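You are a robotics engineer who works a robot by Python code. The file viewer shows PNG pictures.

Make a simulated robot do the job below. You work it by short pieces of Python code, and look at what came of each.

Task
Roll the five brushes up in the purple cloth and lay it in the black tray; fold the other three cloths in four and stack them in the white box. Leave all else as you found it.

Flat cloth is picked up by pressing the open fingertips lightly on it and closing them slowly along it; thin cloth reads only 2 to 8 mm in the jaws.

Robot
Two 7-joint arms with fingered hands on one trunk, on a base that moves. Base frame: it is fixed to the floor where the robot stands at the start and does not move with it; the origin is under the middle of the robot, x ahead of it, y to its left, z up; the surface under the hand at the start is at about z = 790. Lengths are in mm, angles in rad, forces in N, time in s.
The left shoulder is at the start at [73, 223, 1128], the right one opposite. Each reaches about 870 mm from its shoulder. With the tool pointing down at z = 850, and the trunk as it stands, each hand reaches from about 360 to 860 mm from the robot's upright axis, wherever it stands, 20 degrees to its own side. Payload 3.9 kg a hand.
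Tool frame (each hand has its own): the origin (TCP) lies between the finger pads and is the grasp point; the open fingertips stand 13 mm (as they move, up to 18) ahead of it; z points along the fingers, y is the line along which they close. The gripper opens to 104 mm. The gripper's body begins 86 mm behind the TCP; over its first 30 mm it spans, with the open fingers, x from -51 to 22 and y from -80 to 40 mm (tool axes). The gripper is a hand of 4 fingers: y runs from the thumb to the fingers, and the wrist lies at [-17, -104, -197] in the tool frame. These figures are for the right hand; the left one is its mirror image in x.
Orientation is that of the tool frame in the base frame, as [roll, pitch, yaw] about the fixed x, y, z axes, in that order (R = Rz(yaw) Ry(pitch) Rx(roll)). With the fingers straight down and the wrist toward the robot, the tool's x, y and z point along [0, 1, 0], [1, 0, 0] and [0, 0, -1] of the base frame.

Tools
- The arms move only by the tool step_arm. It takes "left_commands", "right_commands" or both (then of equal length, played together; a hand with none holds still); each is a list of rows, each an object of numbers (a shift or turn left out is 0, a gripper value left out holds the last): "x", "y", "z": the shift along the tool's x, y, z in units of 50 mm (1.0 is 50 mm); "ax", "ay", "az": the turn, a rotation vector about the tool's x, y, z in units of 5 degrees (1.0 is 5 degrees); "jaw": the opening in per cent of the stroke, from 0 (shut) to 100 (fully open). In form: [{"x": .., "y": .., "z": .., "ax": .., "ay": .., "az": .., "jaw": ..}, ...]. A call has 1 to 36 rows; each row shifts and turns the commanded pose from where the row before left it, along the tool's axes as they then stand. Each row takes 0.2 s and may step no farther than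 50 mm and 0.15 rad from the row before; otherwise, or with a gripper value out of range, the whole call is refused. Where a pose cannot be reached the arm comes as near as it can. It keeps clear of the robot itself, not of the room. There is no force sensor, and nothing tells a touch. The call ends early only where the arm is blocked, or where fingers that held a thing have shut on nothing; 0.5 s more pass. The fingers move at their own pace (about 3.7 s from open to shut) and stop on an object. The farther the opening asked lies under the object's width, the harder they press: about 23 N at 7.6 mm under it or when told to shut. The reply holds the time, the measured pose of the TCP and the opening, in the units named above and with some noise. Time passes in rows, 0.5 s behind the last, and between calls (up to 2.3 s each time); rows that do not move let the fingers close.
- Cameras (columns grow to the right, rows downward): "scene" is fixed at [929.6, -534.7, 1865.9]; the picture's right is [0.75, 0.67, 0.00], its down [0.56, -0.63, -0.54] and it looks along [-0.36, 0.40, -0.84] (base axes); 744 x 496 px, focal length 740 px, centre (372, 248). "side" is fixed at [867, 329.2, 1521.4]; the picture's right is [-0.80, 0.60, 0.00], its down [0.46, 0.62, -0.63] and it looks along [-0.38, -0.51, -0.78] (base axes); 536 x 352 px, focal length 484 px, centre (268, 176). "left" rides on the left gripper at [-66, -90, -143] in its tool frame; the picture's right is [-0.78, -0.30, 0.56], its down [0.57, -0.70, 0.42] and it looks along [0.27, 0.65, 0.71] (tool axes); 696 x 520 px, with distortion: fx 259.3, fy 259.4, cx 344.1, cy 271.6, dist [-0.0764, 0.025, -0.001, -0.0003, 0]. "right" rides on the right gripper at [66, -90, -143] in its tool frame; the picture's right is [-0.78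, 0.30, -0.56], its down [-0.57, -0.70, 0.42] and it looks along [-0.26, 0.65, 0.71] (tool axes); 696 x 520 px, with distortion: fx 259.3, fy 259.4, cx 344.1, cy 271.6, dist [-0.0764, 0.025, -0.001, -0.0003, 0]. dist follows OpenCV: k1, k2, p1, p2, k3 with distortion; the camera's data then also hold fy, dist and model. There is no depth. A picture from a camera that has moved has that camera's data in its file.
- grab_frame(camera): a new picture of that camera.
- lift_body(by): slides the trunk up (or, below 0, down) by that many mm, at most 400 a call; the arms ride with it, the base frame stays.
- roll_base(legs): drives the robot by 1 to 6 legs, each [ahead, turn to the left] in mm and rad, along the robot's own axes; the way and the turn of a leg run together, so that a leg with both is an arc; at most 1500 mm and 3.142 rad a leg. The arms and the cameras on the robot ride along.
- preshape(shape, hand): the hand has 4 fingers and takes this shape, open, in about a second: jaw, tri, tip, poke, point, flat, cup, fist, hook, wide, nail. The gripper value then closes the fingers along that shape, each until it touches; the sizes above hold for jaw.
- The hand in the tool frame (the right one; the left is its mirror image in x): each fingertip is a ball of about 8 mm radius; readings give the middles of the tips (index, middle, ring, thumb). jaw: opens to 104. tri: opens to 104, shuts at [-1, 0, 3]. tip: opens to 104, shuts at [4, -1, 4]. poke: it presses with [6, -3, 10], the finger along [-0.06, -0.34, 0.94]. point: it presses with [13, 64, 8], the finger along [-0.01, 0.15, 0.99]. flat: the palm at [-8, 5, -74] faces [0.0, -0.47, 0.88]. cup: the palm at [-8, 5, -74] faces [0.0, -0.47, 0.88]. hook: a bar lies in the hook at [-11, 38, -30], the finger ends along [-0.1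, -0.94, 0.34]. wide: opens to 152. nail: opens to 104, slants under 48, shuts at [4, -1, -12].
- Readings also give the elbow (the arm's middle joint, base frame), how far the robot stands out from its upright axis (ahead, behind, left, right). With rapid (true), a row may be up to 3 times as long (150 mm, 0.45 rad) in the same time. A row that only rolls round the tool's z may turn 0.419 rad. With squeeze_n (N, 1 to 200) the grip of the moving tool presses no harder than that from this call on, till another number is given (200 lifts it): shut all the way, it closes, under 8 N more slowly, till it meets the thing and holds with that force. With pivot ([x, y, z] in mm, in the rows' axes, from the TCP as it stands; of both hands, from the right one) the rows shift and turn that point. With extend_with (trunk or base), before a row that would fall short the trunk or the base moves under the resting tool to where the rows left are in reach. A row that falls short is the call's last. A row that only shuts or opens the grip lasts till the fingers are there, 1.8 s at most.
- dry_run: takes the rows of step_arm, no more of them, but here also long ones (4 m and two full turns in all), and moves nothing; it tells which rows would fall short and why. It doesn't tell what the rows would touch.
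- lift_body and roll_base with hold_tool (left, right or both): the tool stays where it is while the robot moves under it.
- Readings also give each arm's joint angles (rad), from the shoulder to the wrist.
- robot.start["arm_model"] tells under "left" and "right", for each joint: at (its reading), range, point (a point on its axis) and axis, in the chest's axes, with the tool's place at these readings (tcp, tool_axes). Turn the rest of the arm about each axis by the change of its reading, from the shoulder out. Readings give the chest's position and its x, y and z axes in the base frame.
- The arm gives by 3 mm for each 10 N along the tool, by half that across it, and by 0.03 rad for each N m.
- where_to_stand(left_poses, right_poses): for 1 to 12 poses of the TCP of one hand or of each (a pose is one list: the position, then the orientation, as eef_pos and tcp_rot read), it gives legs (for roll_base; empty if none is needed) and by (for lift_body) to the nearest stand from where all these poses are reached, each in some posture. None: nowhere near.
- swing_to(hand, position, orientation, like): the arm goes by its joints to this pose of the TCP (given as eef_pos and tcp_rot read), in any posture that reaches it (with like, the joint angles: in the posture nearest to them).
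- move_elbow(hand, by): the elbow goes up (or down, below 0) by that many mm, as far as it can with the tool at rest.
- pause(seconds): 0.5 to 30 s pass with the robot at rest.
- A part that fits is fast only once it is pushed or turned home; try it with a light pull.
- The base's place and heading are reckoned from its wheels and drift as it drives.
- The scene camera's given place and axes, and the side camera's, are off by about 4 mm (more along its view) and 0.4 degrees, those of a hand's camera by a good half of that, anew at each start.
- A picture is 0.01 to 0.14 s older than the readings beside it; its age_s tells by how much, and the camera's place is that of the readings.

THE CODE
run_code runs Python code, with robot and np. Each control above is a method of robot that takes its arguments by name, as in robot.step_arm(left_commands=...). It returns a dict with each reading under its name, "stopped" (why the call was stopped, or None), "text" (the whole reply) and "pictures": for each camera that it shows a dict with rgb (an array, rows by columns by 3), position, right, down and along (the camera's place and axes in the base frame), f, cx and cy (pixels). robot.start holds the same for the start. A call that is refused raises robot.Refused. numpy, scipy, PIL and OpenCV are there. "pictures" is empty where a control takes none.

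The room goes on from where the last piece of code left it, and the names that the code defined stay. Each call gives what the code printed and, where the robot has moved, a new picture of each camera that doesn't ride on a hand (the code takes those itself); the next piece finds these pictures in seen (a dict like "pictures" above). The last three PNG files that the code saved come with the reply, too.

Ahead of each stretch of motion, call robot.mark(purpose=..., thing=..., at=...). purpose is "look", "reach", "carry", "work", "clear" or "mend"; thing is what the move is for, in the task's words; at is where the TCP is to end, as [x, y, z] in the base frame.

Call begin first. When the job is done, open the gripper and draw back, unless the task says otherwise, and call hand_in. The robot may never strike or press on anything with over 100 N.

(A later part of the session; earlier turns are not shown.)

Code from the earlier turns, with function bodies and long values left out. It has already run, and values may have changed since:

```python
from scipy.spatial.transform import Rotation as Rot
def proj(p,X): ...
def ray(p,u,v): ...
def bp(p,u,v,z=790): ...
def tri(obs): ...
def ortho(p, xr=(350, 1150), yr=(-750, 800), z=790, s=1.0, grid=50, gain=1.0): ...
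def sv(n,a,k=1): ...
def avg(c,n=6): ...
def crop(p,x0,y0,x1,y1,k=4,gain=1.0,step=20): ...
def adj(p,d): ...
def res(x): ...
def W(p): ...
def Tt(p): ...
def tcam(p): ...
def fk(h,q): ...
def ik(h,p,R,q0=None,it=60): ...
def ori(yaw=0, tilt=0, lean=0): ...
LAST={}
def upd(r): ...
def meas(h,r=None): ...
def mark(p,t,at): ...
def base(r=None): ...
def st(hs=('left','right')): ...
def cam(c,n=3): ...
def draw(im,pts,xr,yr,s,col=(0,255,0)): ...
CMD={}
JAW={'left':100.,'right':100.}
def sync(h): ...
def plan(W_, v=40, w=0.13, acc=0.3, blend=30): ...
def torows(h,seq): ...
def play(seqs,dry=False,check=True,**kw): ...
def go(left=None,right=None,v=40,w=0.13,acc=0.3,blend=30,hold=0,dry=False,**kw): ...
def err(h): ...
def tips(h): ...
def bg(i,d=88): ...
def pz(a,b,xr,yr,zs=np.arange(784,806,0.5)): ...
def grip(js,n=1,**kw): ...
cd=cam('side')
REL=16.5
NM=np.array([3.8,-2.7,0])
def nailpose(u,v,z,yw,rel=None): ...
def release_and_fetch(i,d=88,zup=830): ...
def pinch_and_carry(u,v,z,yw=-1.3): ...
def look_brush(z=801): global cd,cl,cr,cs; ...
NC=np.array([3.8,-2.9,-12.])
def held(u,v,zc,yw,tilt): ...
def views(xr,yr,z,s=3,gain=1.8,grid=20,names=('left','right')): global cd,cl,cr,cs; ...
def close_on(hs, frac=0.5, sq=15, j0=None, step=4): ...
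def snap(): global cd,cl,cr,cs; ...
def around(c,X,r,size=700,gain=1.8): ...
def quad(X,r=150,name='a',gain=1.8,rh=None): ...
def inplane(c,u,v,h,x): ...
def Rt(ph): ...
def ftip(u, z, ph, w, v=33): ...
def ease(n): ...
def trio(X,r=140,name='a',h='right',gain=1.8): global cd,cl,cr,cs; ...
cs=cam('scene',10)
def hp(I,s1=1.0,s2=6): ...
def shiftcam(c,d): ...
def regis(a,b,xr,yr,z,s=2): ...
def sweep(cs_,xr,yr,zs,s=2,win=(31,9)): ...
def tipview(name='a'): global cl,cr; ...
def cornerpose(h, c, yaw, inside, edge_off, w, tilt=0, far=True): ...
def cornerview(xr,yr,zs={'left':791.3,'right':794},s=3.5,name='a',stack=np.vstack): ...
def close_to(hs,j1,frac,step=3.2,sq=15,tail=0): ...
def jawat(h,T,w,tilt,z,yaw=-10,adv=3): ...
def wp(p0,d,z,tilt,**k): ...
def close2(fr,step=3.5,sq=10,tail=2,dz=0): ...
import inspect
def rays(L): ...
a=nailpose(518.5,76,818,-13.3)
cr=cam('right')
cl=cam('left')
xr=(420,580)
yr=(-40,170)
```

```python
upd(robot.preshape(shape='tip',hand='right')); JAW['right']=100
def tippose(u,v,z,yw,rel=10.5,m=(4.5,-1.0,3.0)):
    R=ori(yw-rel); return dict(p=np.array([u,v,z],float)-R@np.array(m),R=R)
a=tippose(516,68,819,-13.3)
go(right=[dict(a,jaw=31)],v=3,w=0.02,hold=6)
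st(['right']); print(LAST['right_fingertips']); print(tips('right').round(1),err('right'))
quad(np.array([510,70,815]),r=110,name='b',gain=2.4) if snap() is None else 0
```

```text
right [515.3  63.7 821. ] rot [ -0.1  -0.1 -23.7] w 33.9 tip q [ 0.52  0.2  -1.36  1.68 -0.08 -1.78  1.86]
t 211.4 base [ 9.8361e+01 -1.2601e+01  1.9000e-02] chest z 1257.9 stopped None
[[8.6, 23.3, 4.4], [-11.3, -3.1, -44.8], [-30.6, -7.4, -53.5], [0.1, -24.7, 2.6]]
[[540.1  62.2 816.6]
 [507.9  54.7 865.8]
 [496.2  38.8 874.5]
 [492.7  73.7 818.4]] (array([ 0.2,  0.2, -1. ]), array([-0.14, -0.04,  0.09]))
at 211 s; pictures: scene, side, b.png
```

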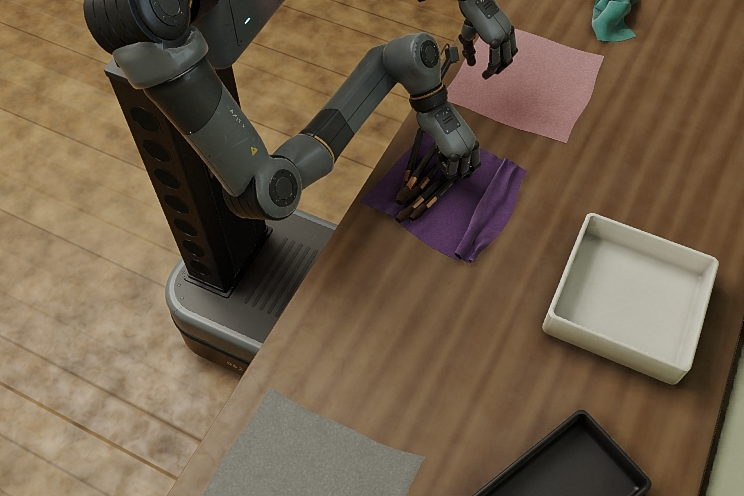

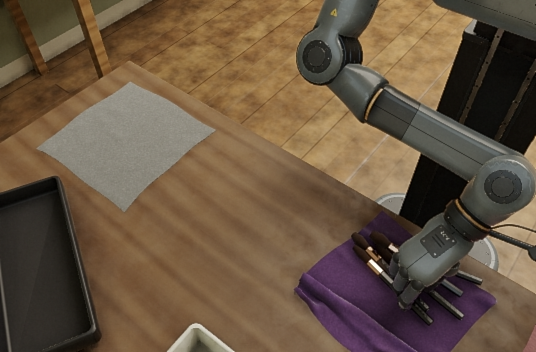

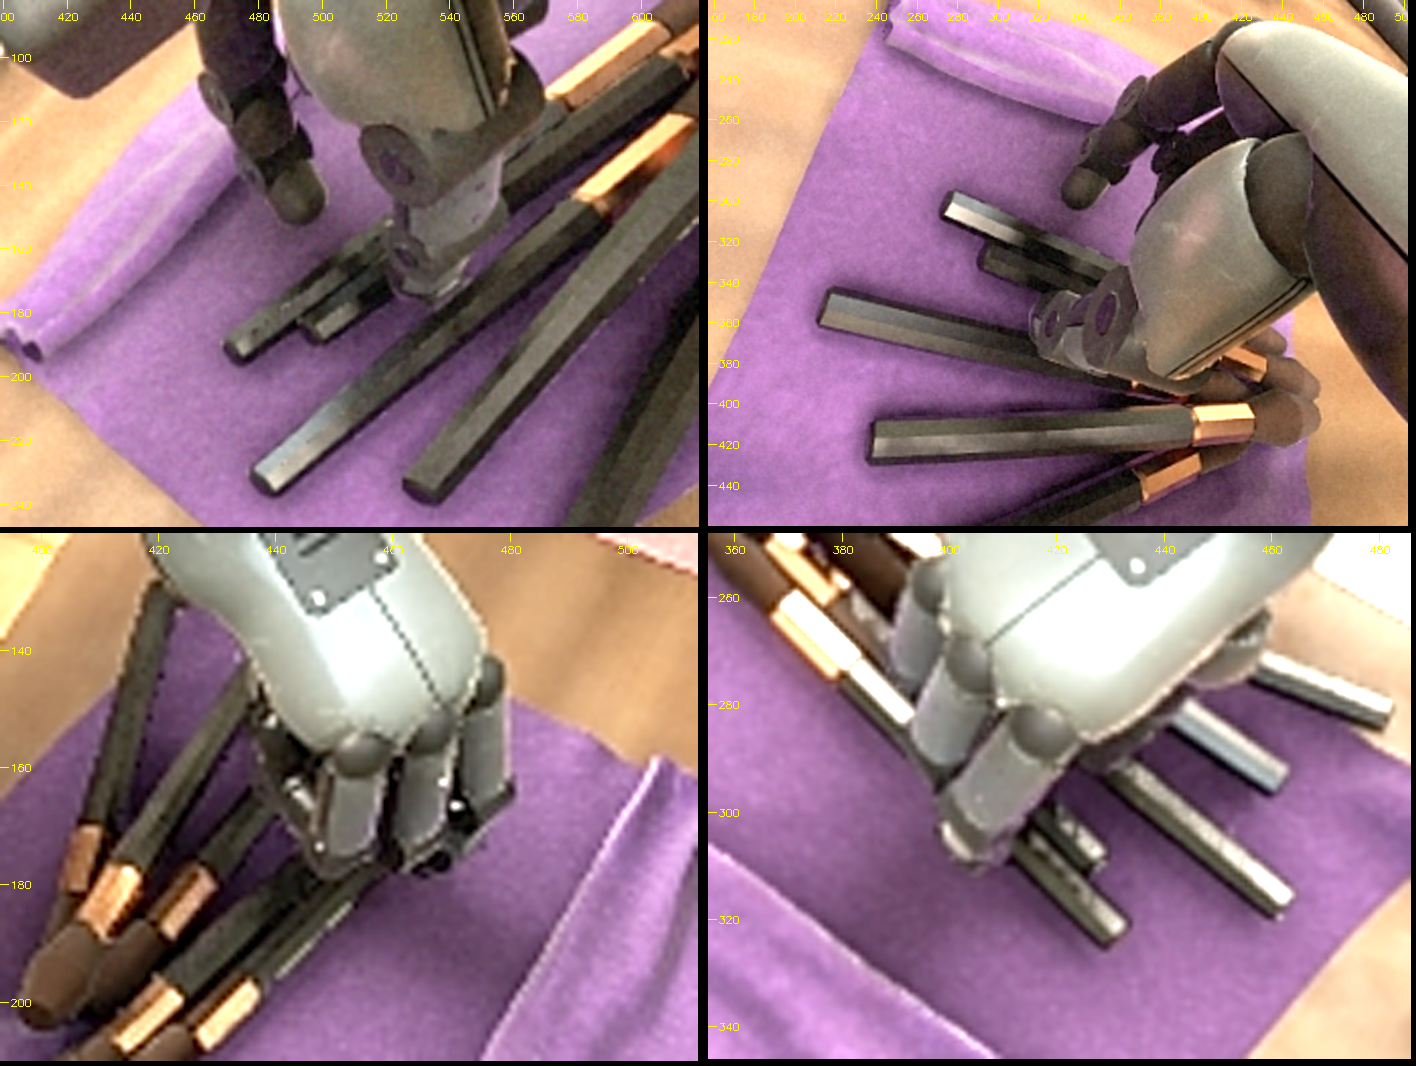

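```python
ax_=np.array([0.227,0.974,0]); dn_=np.array([0.974,-0.227,0])
def idx(d,a,z,yw=-20,w=68):
    R=ori(yw); t=np.array([10.3,w/2+6.3,4.5]); return dict(p=dn_*d+ax_*a+[0,0,z]-R@t,R=R)
mark('mend','the five brushes',idx(476,15,804)['p'])
go(right=[dict(idx(500,120,846),jaw=66),idx(476,14,846),dict(idx(476,14,805),v=12)],v=26,blend=22)
st(['right']); print(LAST['right_fingertips']); t=tips('right'); print(t.round(1),t[0]@dn_,t[0]@ax_,err('right'))
snap(); quad(np.array([470,-70,805]),r=90,name='b',gain=2.4)
```

```text
right [425.7 -89.8 808.9] rot [  0.    0.  -20.1] w 67.5 tip q [ 0.26  0.76 -1.46  2.19 -0.28 -1.67  1.9 ]
t 214.3 base [ 9.8361e+01 -1.2601e+01  1.9000e-02] chest z 1257.9 stopped None
[[10.4, 41.2, 4.3], [-11.3, -3.1, -44.8], [-30.6, -7.4, -53.5], [1.0, -43.2, 2.7]]
[[ 468.   -94.2  804.6]
 [ 418.9  -99.4  853.7]
 [ 408.2 -116.   862.4]
 [ 385.5  -74.   806.2]] 477.1692549613497 14.470950524977805 (array([ 0.3,  0.5, -0.6]), array([ 0.01,  0.02, -0.1 ]))
at 214 s; pictures: scene, side, b.png
```

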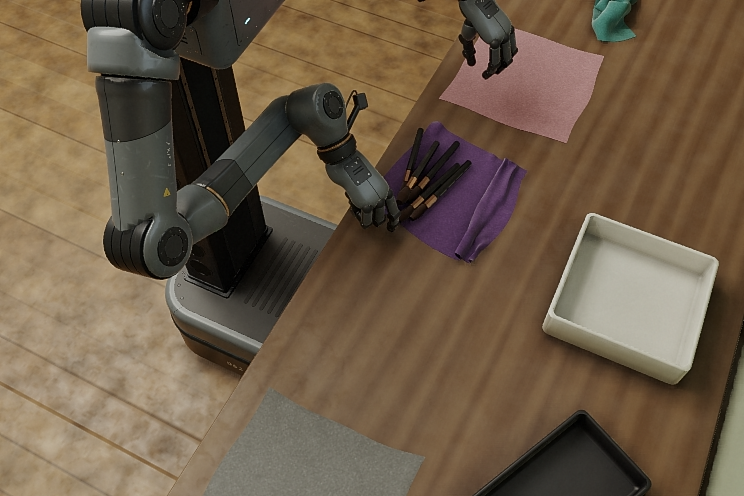

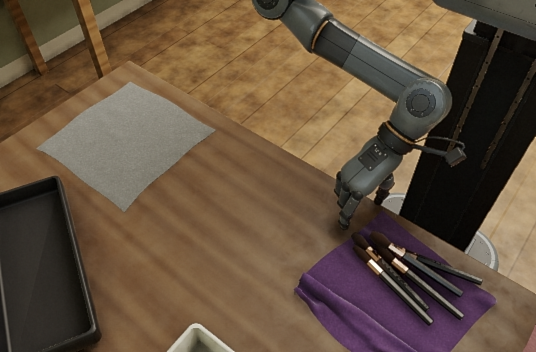

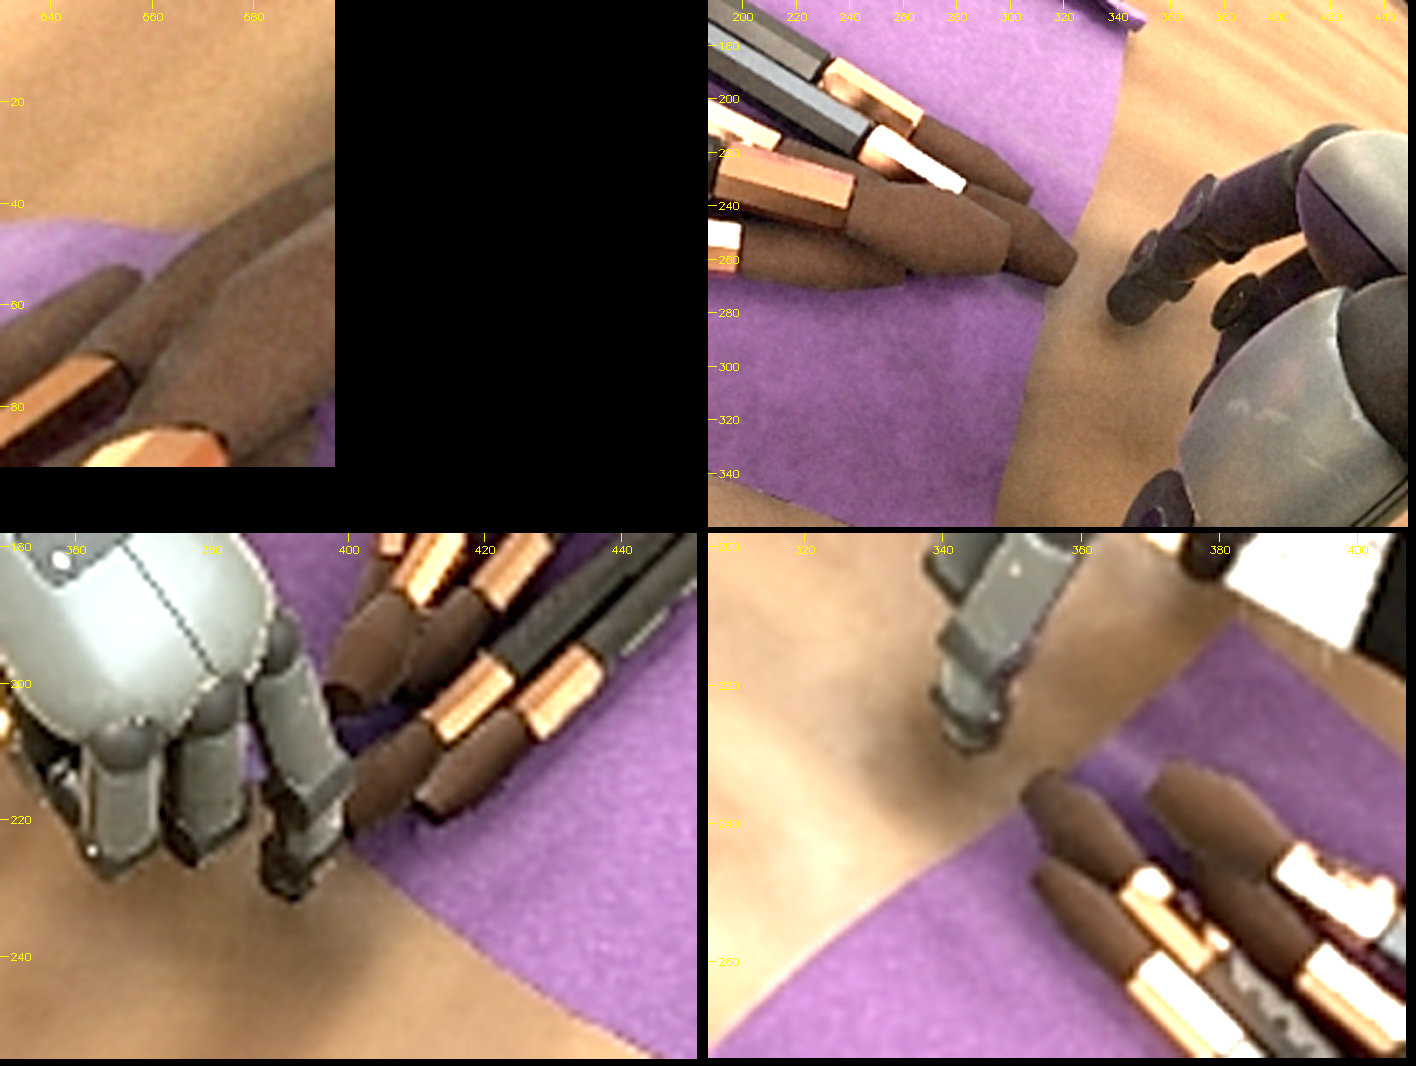

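```python
mark('mend','the five brushes',idx(477.5,54,806.5)['p'])
go(right=[dict(idx(476,22,806.5)),idx(477.5,54,806.5)],v=6,blend=5)
snap(); quad(np.array([480,-20,805]),r=120,name='b',gain=2.4)
xr=(380,560);yr=(-100,170)
sv('a',np.hstack([ortho(cr,xr,yr,803,3,gain=2.6,grid=20),ortho(cd,xr,yr,803,3,gain=2.6,grid=20)]))
```

```text
at 216 s; pictures: scene, side, b.png, a.png
```

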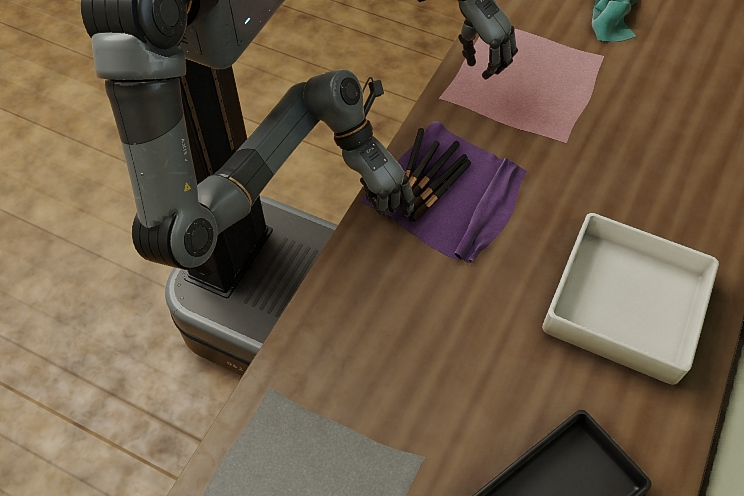

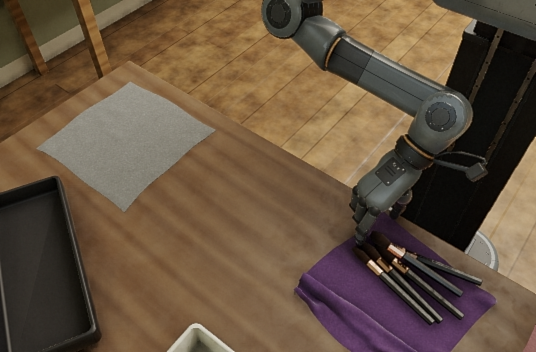

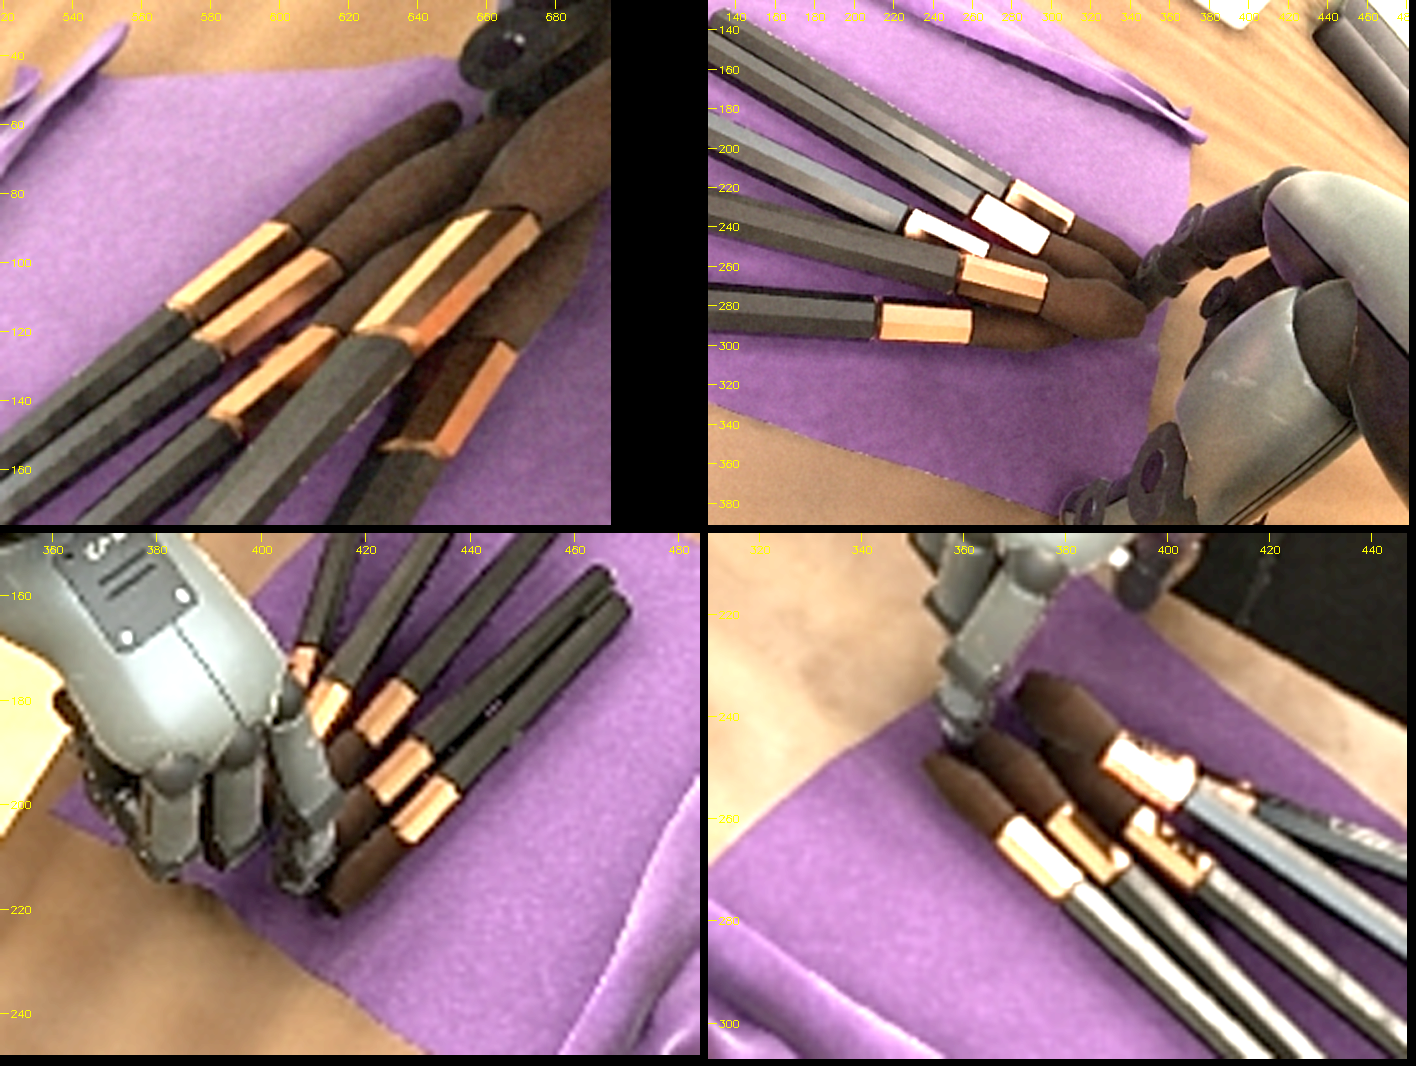

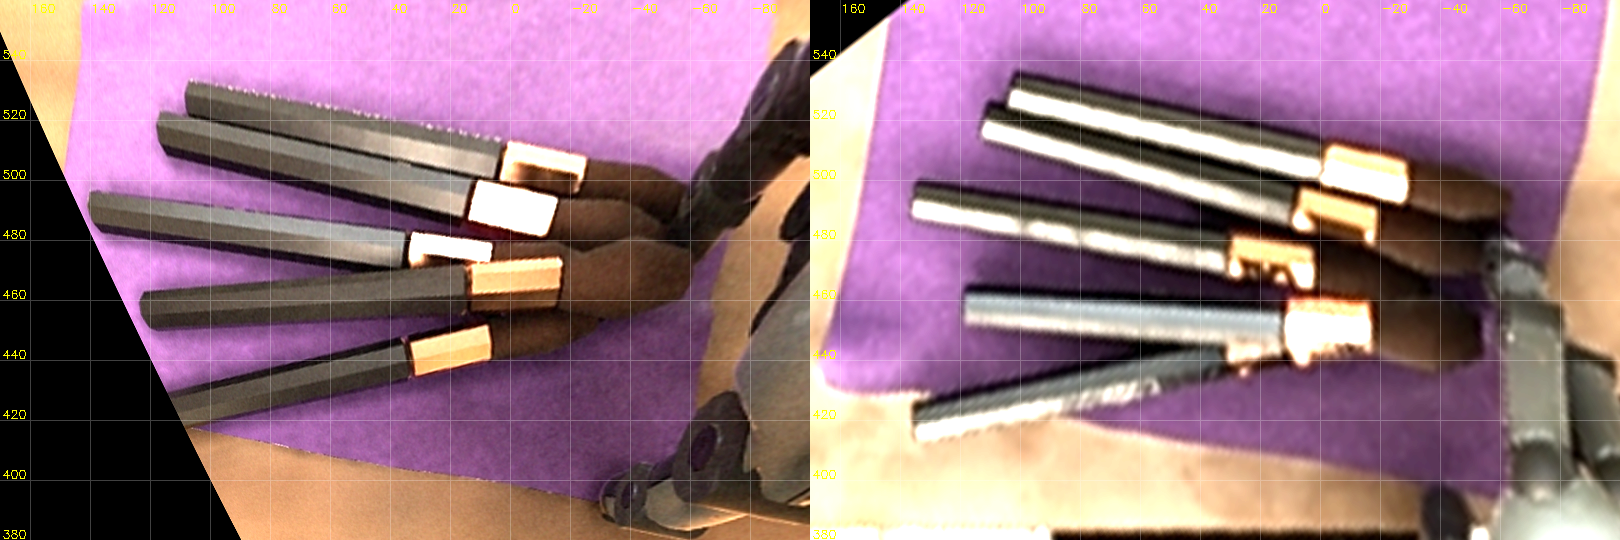

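```python
go(right=[dict(idx(478,37,806.5),r=6),dict(idx(490.5,37,806.5),r=6),dict(idx(491,54,806.5),v=6)],v=10,blend=5)
def ipose(u,v,z,yw,w=25,tilt=0):
    # pose with the index tip centre at (u,v,z)
    R=ori(yw-10.5,tilt); return dict(p=np.array([u,v,z],float)-R@np.array([8.2,w/2+6.6,4.4]),R=R)
b=ipose(443,88,826,12)
mark('reach','the five brushes',ipose(441,60,803,12)['p'])
go(right=[dict(idx(491,46,815),r=8),dict(idx(480,50,858),r=30),dict(ipose(446,80,852,12),jaw=24),dict(b,jaw=24)],v=24,blend=22,hold=2)
st(['right']); print(LAST['right_fingertips']); t=tips('right'); print(t.round(1),err('right'))
snap(); xr=(380,560);yr=(-100,170)
sv('a',np.vstack([np.hstack([ortho(cr,xr,yr,802,3,gain=2.6,grid=20),ortho(cl,xr,yr,802,3,gain=2.6,grid=20)]),np.hstack([ortho(cs,xr,yr,802,3,gain=2.6,grid=20),ortho(cd,xr,yr,802,3,gain=2.6,grid=20)])]))
quad(np.array([440,70,805]),r=110,name='b',gain=2.4)
```

```text
right [424.4  80.1 829.5] rot [-0.2 -0.   1.6] w 24.9 tip q [ 0.49  0.33 -1.56  1.95 -0.17 -1.67  1.68]
t 220.7 base [ 9.8361e+01 -1.2601e+01  1.9000e-02] chest z 1258.0 stopped None
[[8.8, 19.2, 4.1], [-10.9, -2.8, -46.9], [-30.6, -7.4, -53.5], [0.3, -20.8, 4.0]]
[[443.3  89.4 825.4]
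 [421.8  69.2 876.4]
 [417.8  49.4 883.1]
 [403.6  79.8 825.5]] (array([ 0.2,  0.8, -0.9]), array([-0.17, -0.04,  0.11]))
at 221 s; pictures: scene, side, a.png, b.png
```

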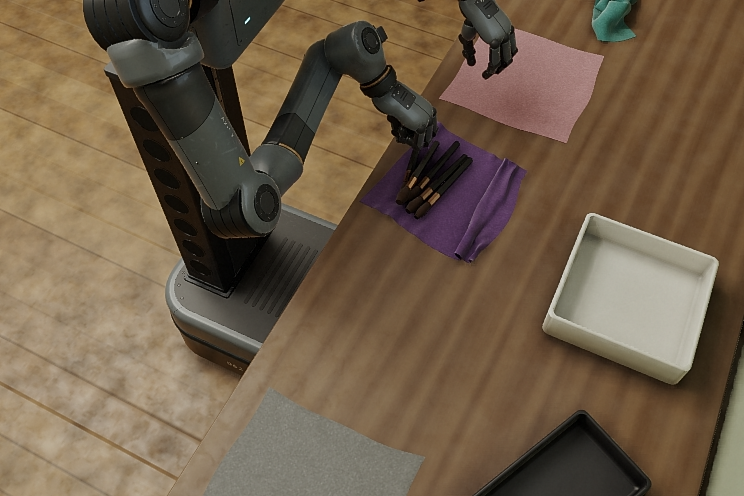

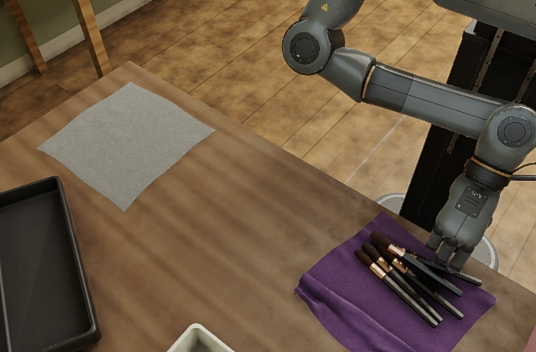

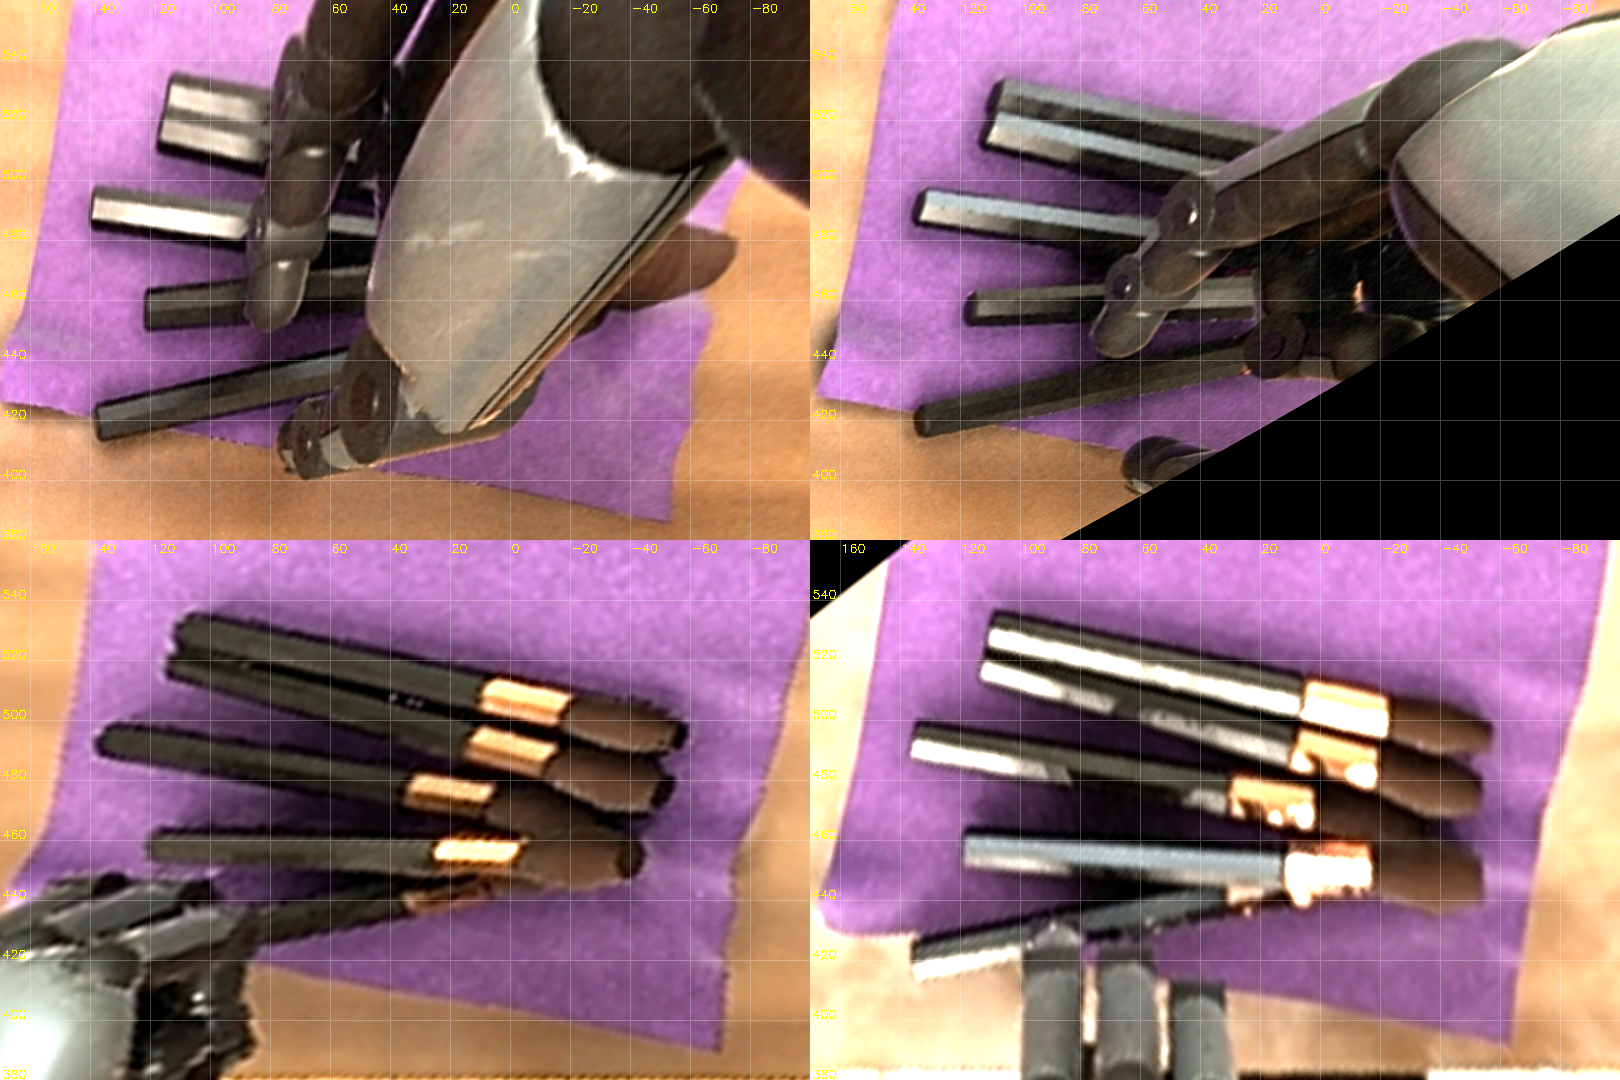

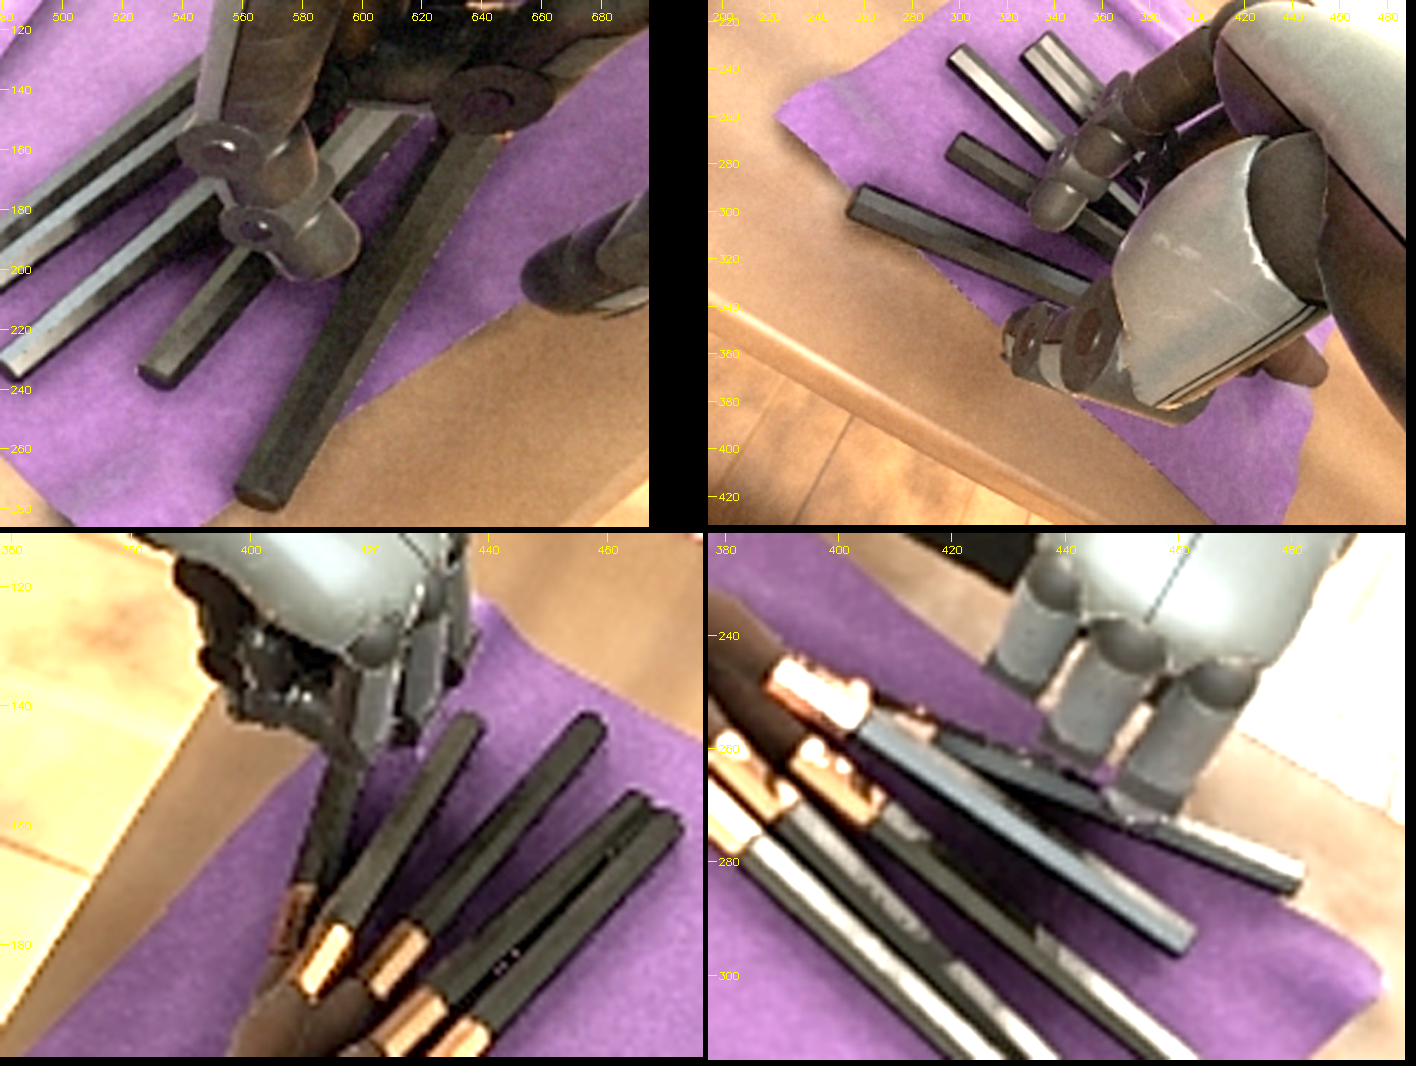

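```python
go(right=[dict(ipose(439.5,106,812,13),r=6),dict(ipose(439.5,104,803.8,13),r=4,v=8),ipose(436.5,57,803.8,18)],v=10,blend=5)
print(tips('right').round(1),err('right'))
grip({'right':0},1,squeeze_n=5); print('w',LAST['right_grip_width']); print(tips('right').round(1))
snap(); xr=(380,560);yr=(-100,170)
sv('a',np.vstack([np.hstack([ortho(cr,xr,yr,802,3,gain=2.6,grid=20),ortho(cl,xr,yr,802,3,gain=2.6,grid=20)]),np.hstack([ortho(cs,xr,yr,802,3,gain=2.6,grid=20),ortho(cd,xr,yr,802,3,gain=2.6,grid=20)])]))
quad(np.array([430,60,805]),r=110,name='b',gain=2.4)
```

```text
[[435.8  58.6 804. ]
 [416.7  35.9 854.4]
 [414.7  15.8 861. ]
 [397.6  44.7 803.4]] (array([-0.4,  0.7, -0.7]), array([ 0.03, -0.2 , -0.1 ]))
w 8.4
[[428.4  56.9 803.8]
 [416.8  35.9 858.6]
 [414.9  17.1 866.2]
 [405.4  46.1 804.9]]
at 225 s; pictures: scene, side, a.png, b.png
```

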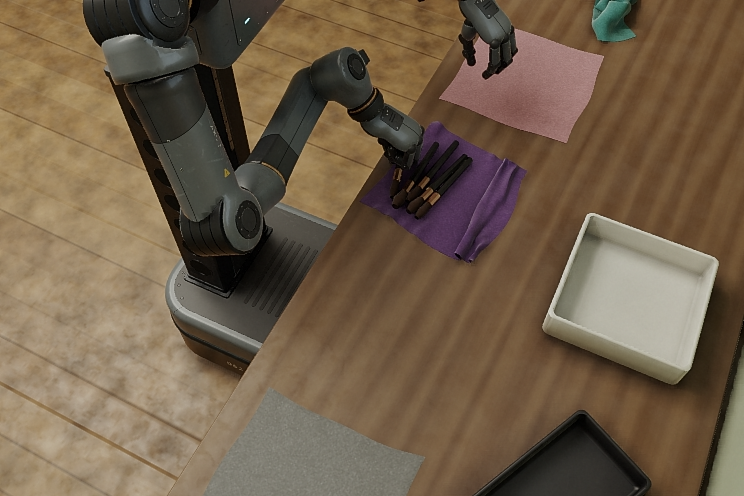

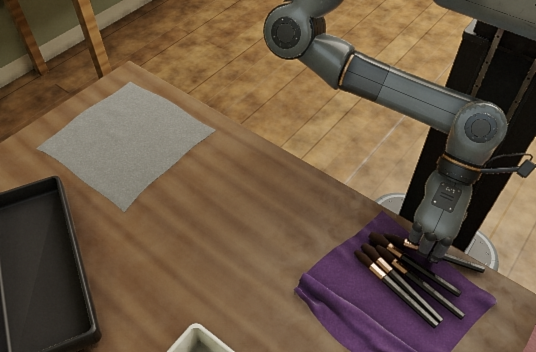

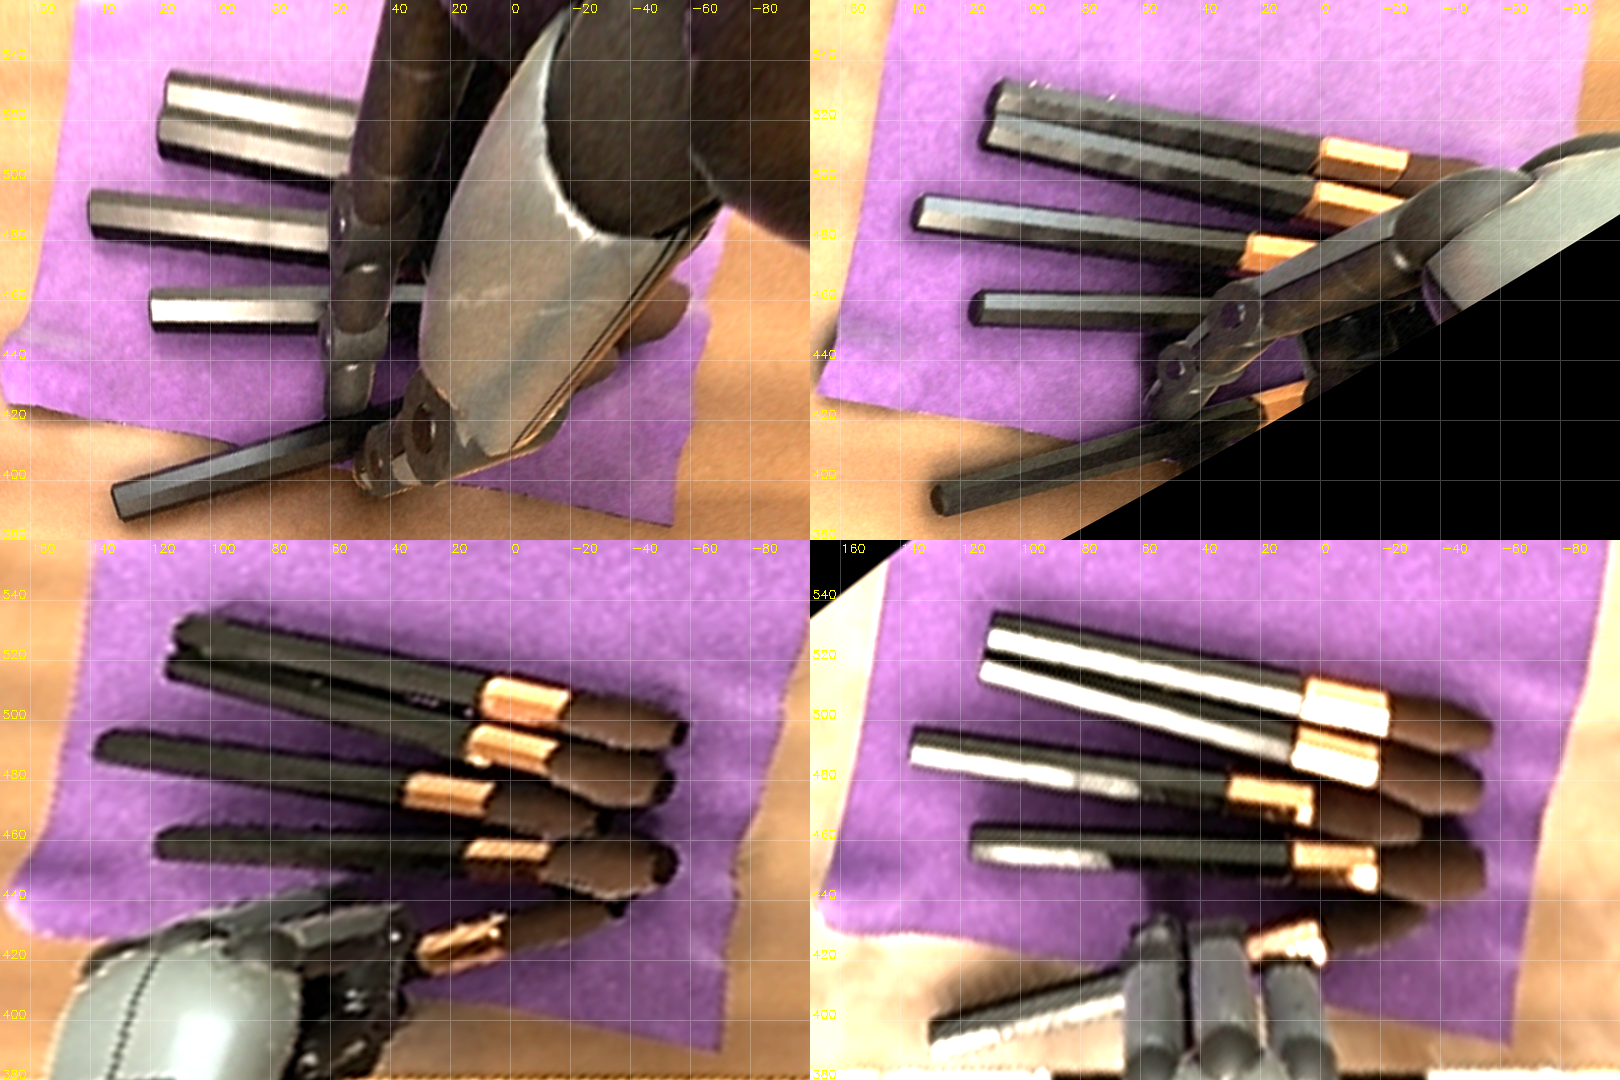

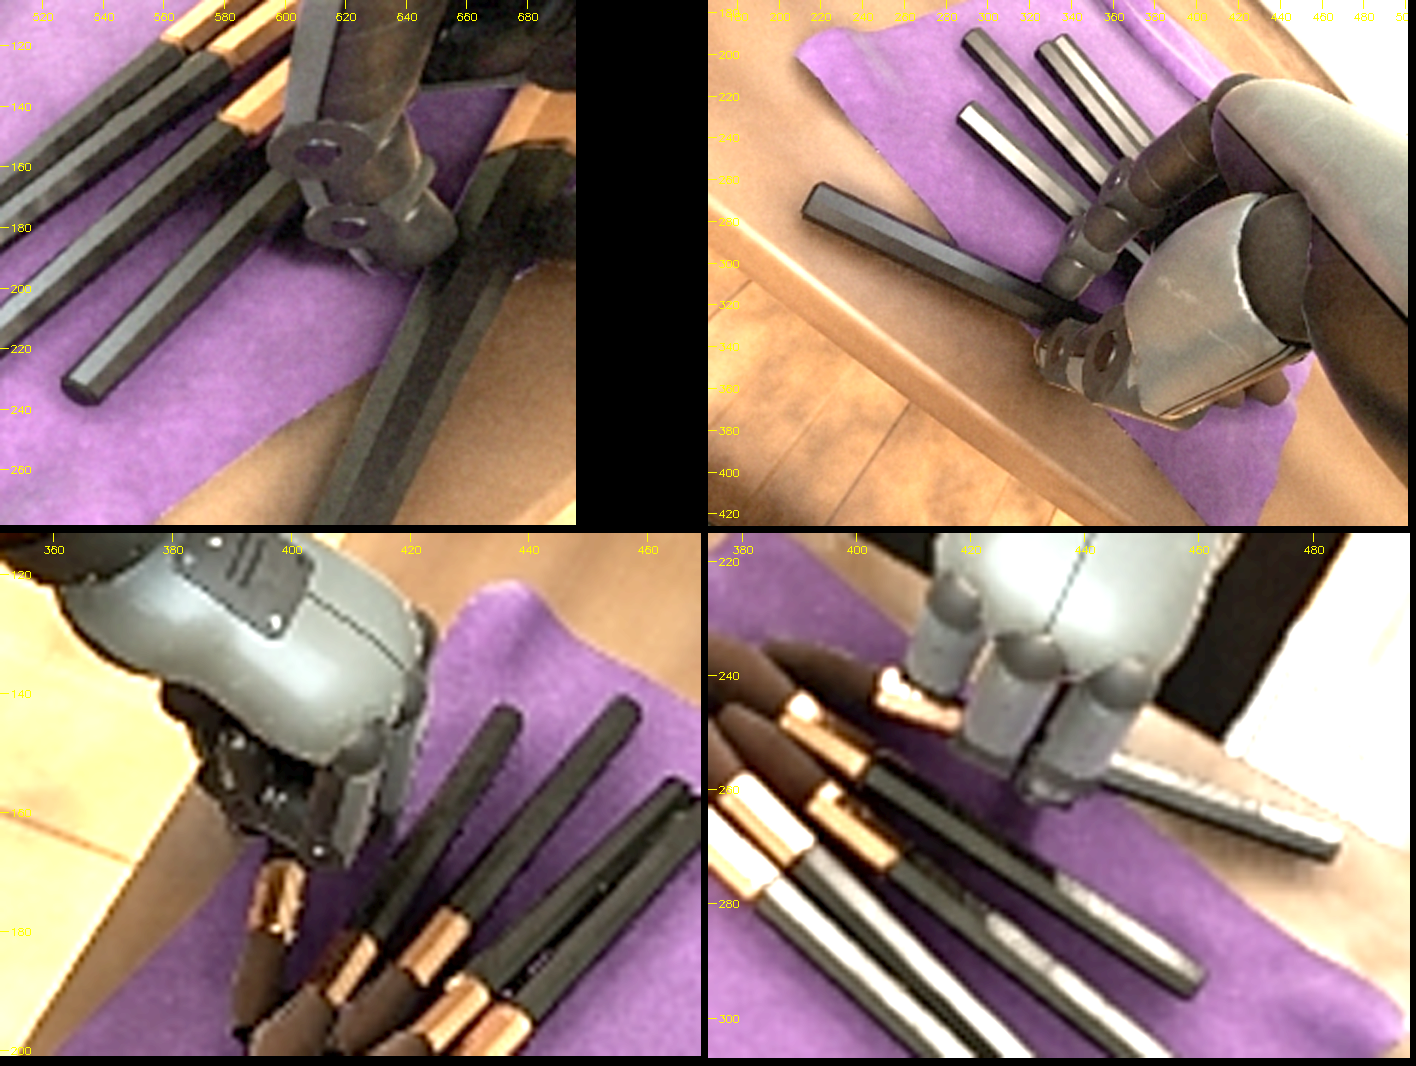

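```python
print(LAST['right_fingertips'])
p,R=CMD['right']; RC=R.T@(np.array([417,51.3,802.0])-p+np.array([0.3,-0.7,0.7])); print(RC)
def hp(u,v,z,yw,rel=12,tilt=0):
    R=Rot.from_euler('z',yw,degrees=True).as_matrix()@Rot.from_euler('y',-tilt,degrees=True).as_matrix()@ori(-rel); return dict(p=np.array([u,v,z],float)-R@RC,R=R)
mark('carry','the five brushes',hp(528.8,31.6,814,-10.7)['p'])
go(right=[dict(p=p+[-4,4,8],v=6,r=5),dict(p=p+[0,4,45],v=12,r=25),hp(528.8,31.6,850,-10.7),dict(hp(528.8,31.6,826,-10.7),v=12)],v=30,blend=22)
st(['right']); print(tips('right').round(1),err('right'))
snap(); xr=(430,610);yr=(-100,170)
sv('a',np.vstack([np.hstack([ortho(cr,xr,yr,826,3,gain=2.6,grid=20),ortho(cl,xr,yr,826,3,gain=2.6,grid=20)]),np.hstack([ortho(cs,xr,yr,826,3,gain=2.6,grid=20),ortho(cd,xr,yr,826,3,gain=2.6,grid=20)])]))
quad(np.array([520,40,815]),r=130,name='b',gain=2.4)
```

```text
[[8.3, 11.2, 3.7], [-11.2, -2.8, -51.1], [-29.6, -7.0, -58.7], [0.5, -13.0, 2.6]]
[ 4.36085578 -0.77110897  5.5       ]
STOPPED stopped in row 6 (right hand): the held thing left the tool; the commanded pose is now the measured one
Traceback (most recent call last):
  File "code70", line 6, in <module>
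    go(right=[dict(p=p+[-4,4,8],v=6,r=5),dict(p=p+[0,4,45],v=12,r=25),hp(528.8,31.6,850,-10.7),dict(hp(528.8,31.6,826,-10.7),v=12)],v=30,blend=22)
    ~~^^^^^^^^^^^^^^^^^^^^^^^^^^^^^^^^^^^^^^^^^^^^^^^^^^^^^^^^^^^^^^^^^^^^^^^^^^^^^^^^^^^^^^^^^^^^^^^^^^^^^^^^^^^^^^^^^^^^^^^^^^^^^^^^^^^^^^^^^^^^
  File "code11", line 67, in go
    return play(s,dry=dry,**kw)
  File "code11", line 61, in play
    raise RuntimeError('stopped')
RuntimeError: stopped
at 226 s; pictures: scene, side
```

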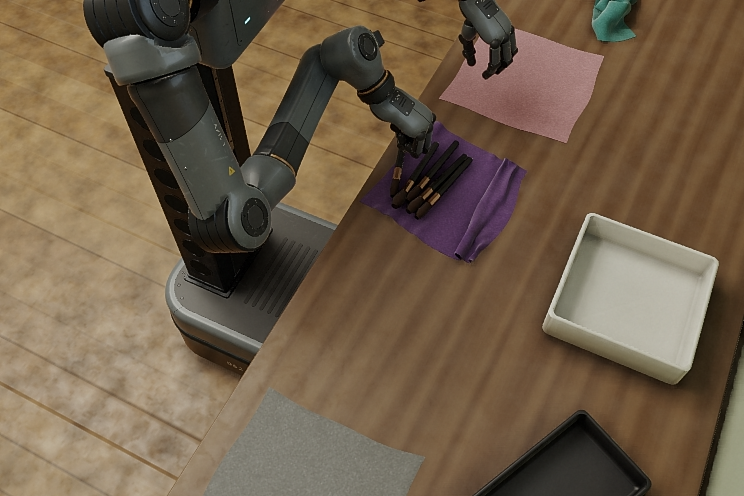

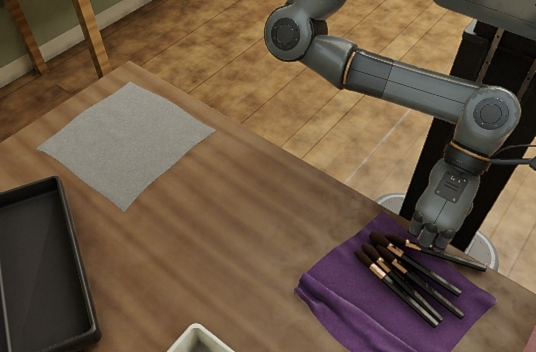

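```python
st(['right'])
upd(robot.preshape(shape='nail',hand='right')); JAW['right']=100
snap(); xr=(360,560);yr=(-100,170)
sv('a',np.vstack([np.hstack([ortho(cr,xr,yr,801,3,gain=2.6,grid=20),ortho(cl,xr,yr,801,3,gain=2.6,grid=20)]),np.hstack([ortho(cs,xr,yr,801,3,gain=2.6,grid=20),ortho(cd,xr,yr,801,3,gain=2.6,grid=20)])]))
st(['right'])
```

```text
right [436.2  47.8 851.2] rot [0.  0.1 2.7] w 0.0 tip q [ 0.51  0.46 -1.52  2.09 -0.14 -1.67  1.63]
t 226.1 base [ 9.8361e+01 -1.2601e+01  1.9000e-02] chest z 1258.6 stopped stopped in row 6 (right hand): the held thing left the tool; the commanded pose is now the measured one
right [435.7  47.7 851.3] rot [-0.1  0.   2.8] w 92.4 nail q [ 0.51  0.46 -1.52  2.09 -0.14 -1.67  1.63]
t 227.0 base [ 9.8361e+01 -1.2601e+01  1.9000e-02] chest z 1258.6 stopped None
at 227 s; pictures: scene, side, a.png
```

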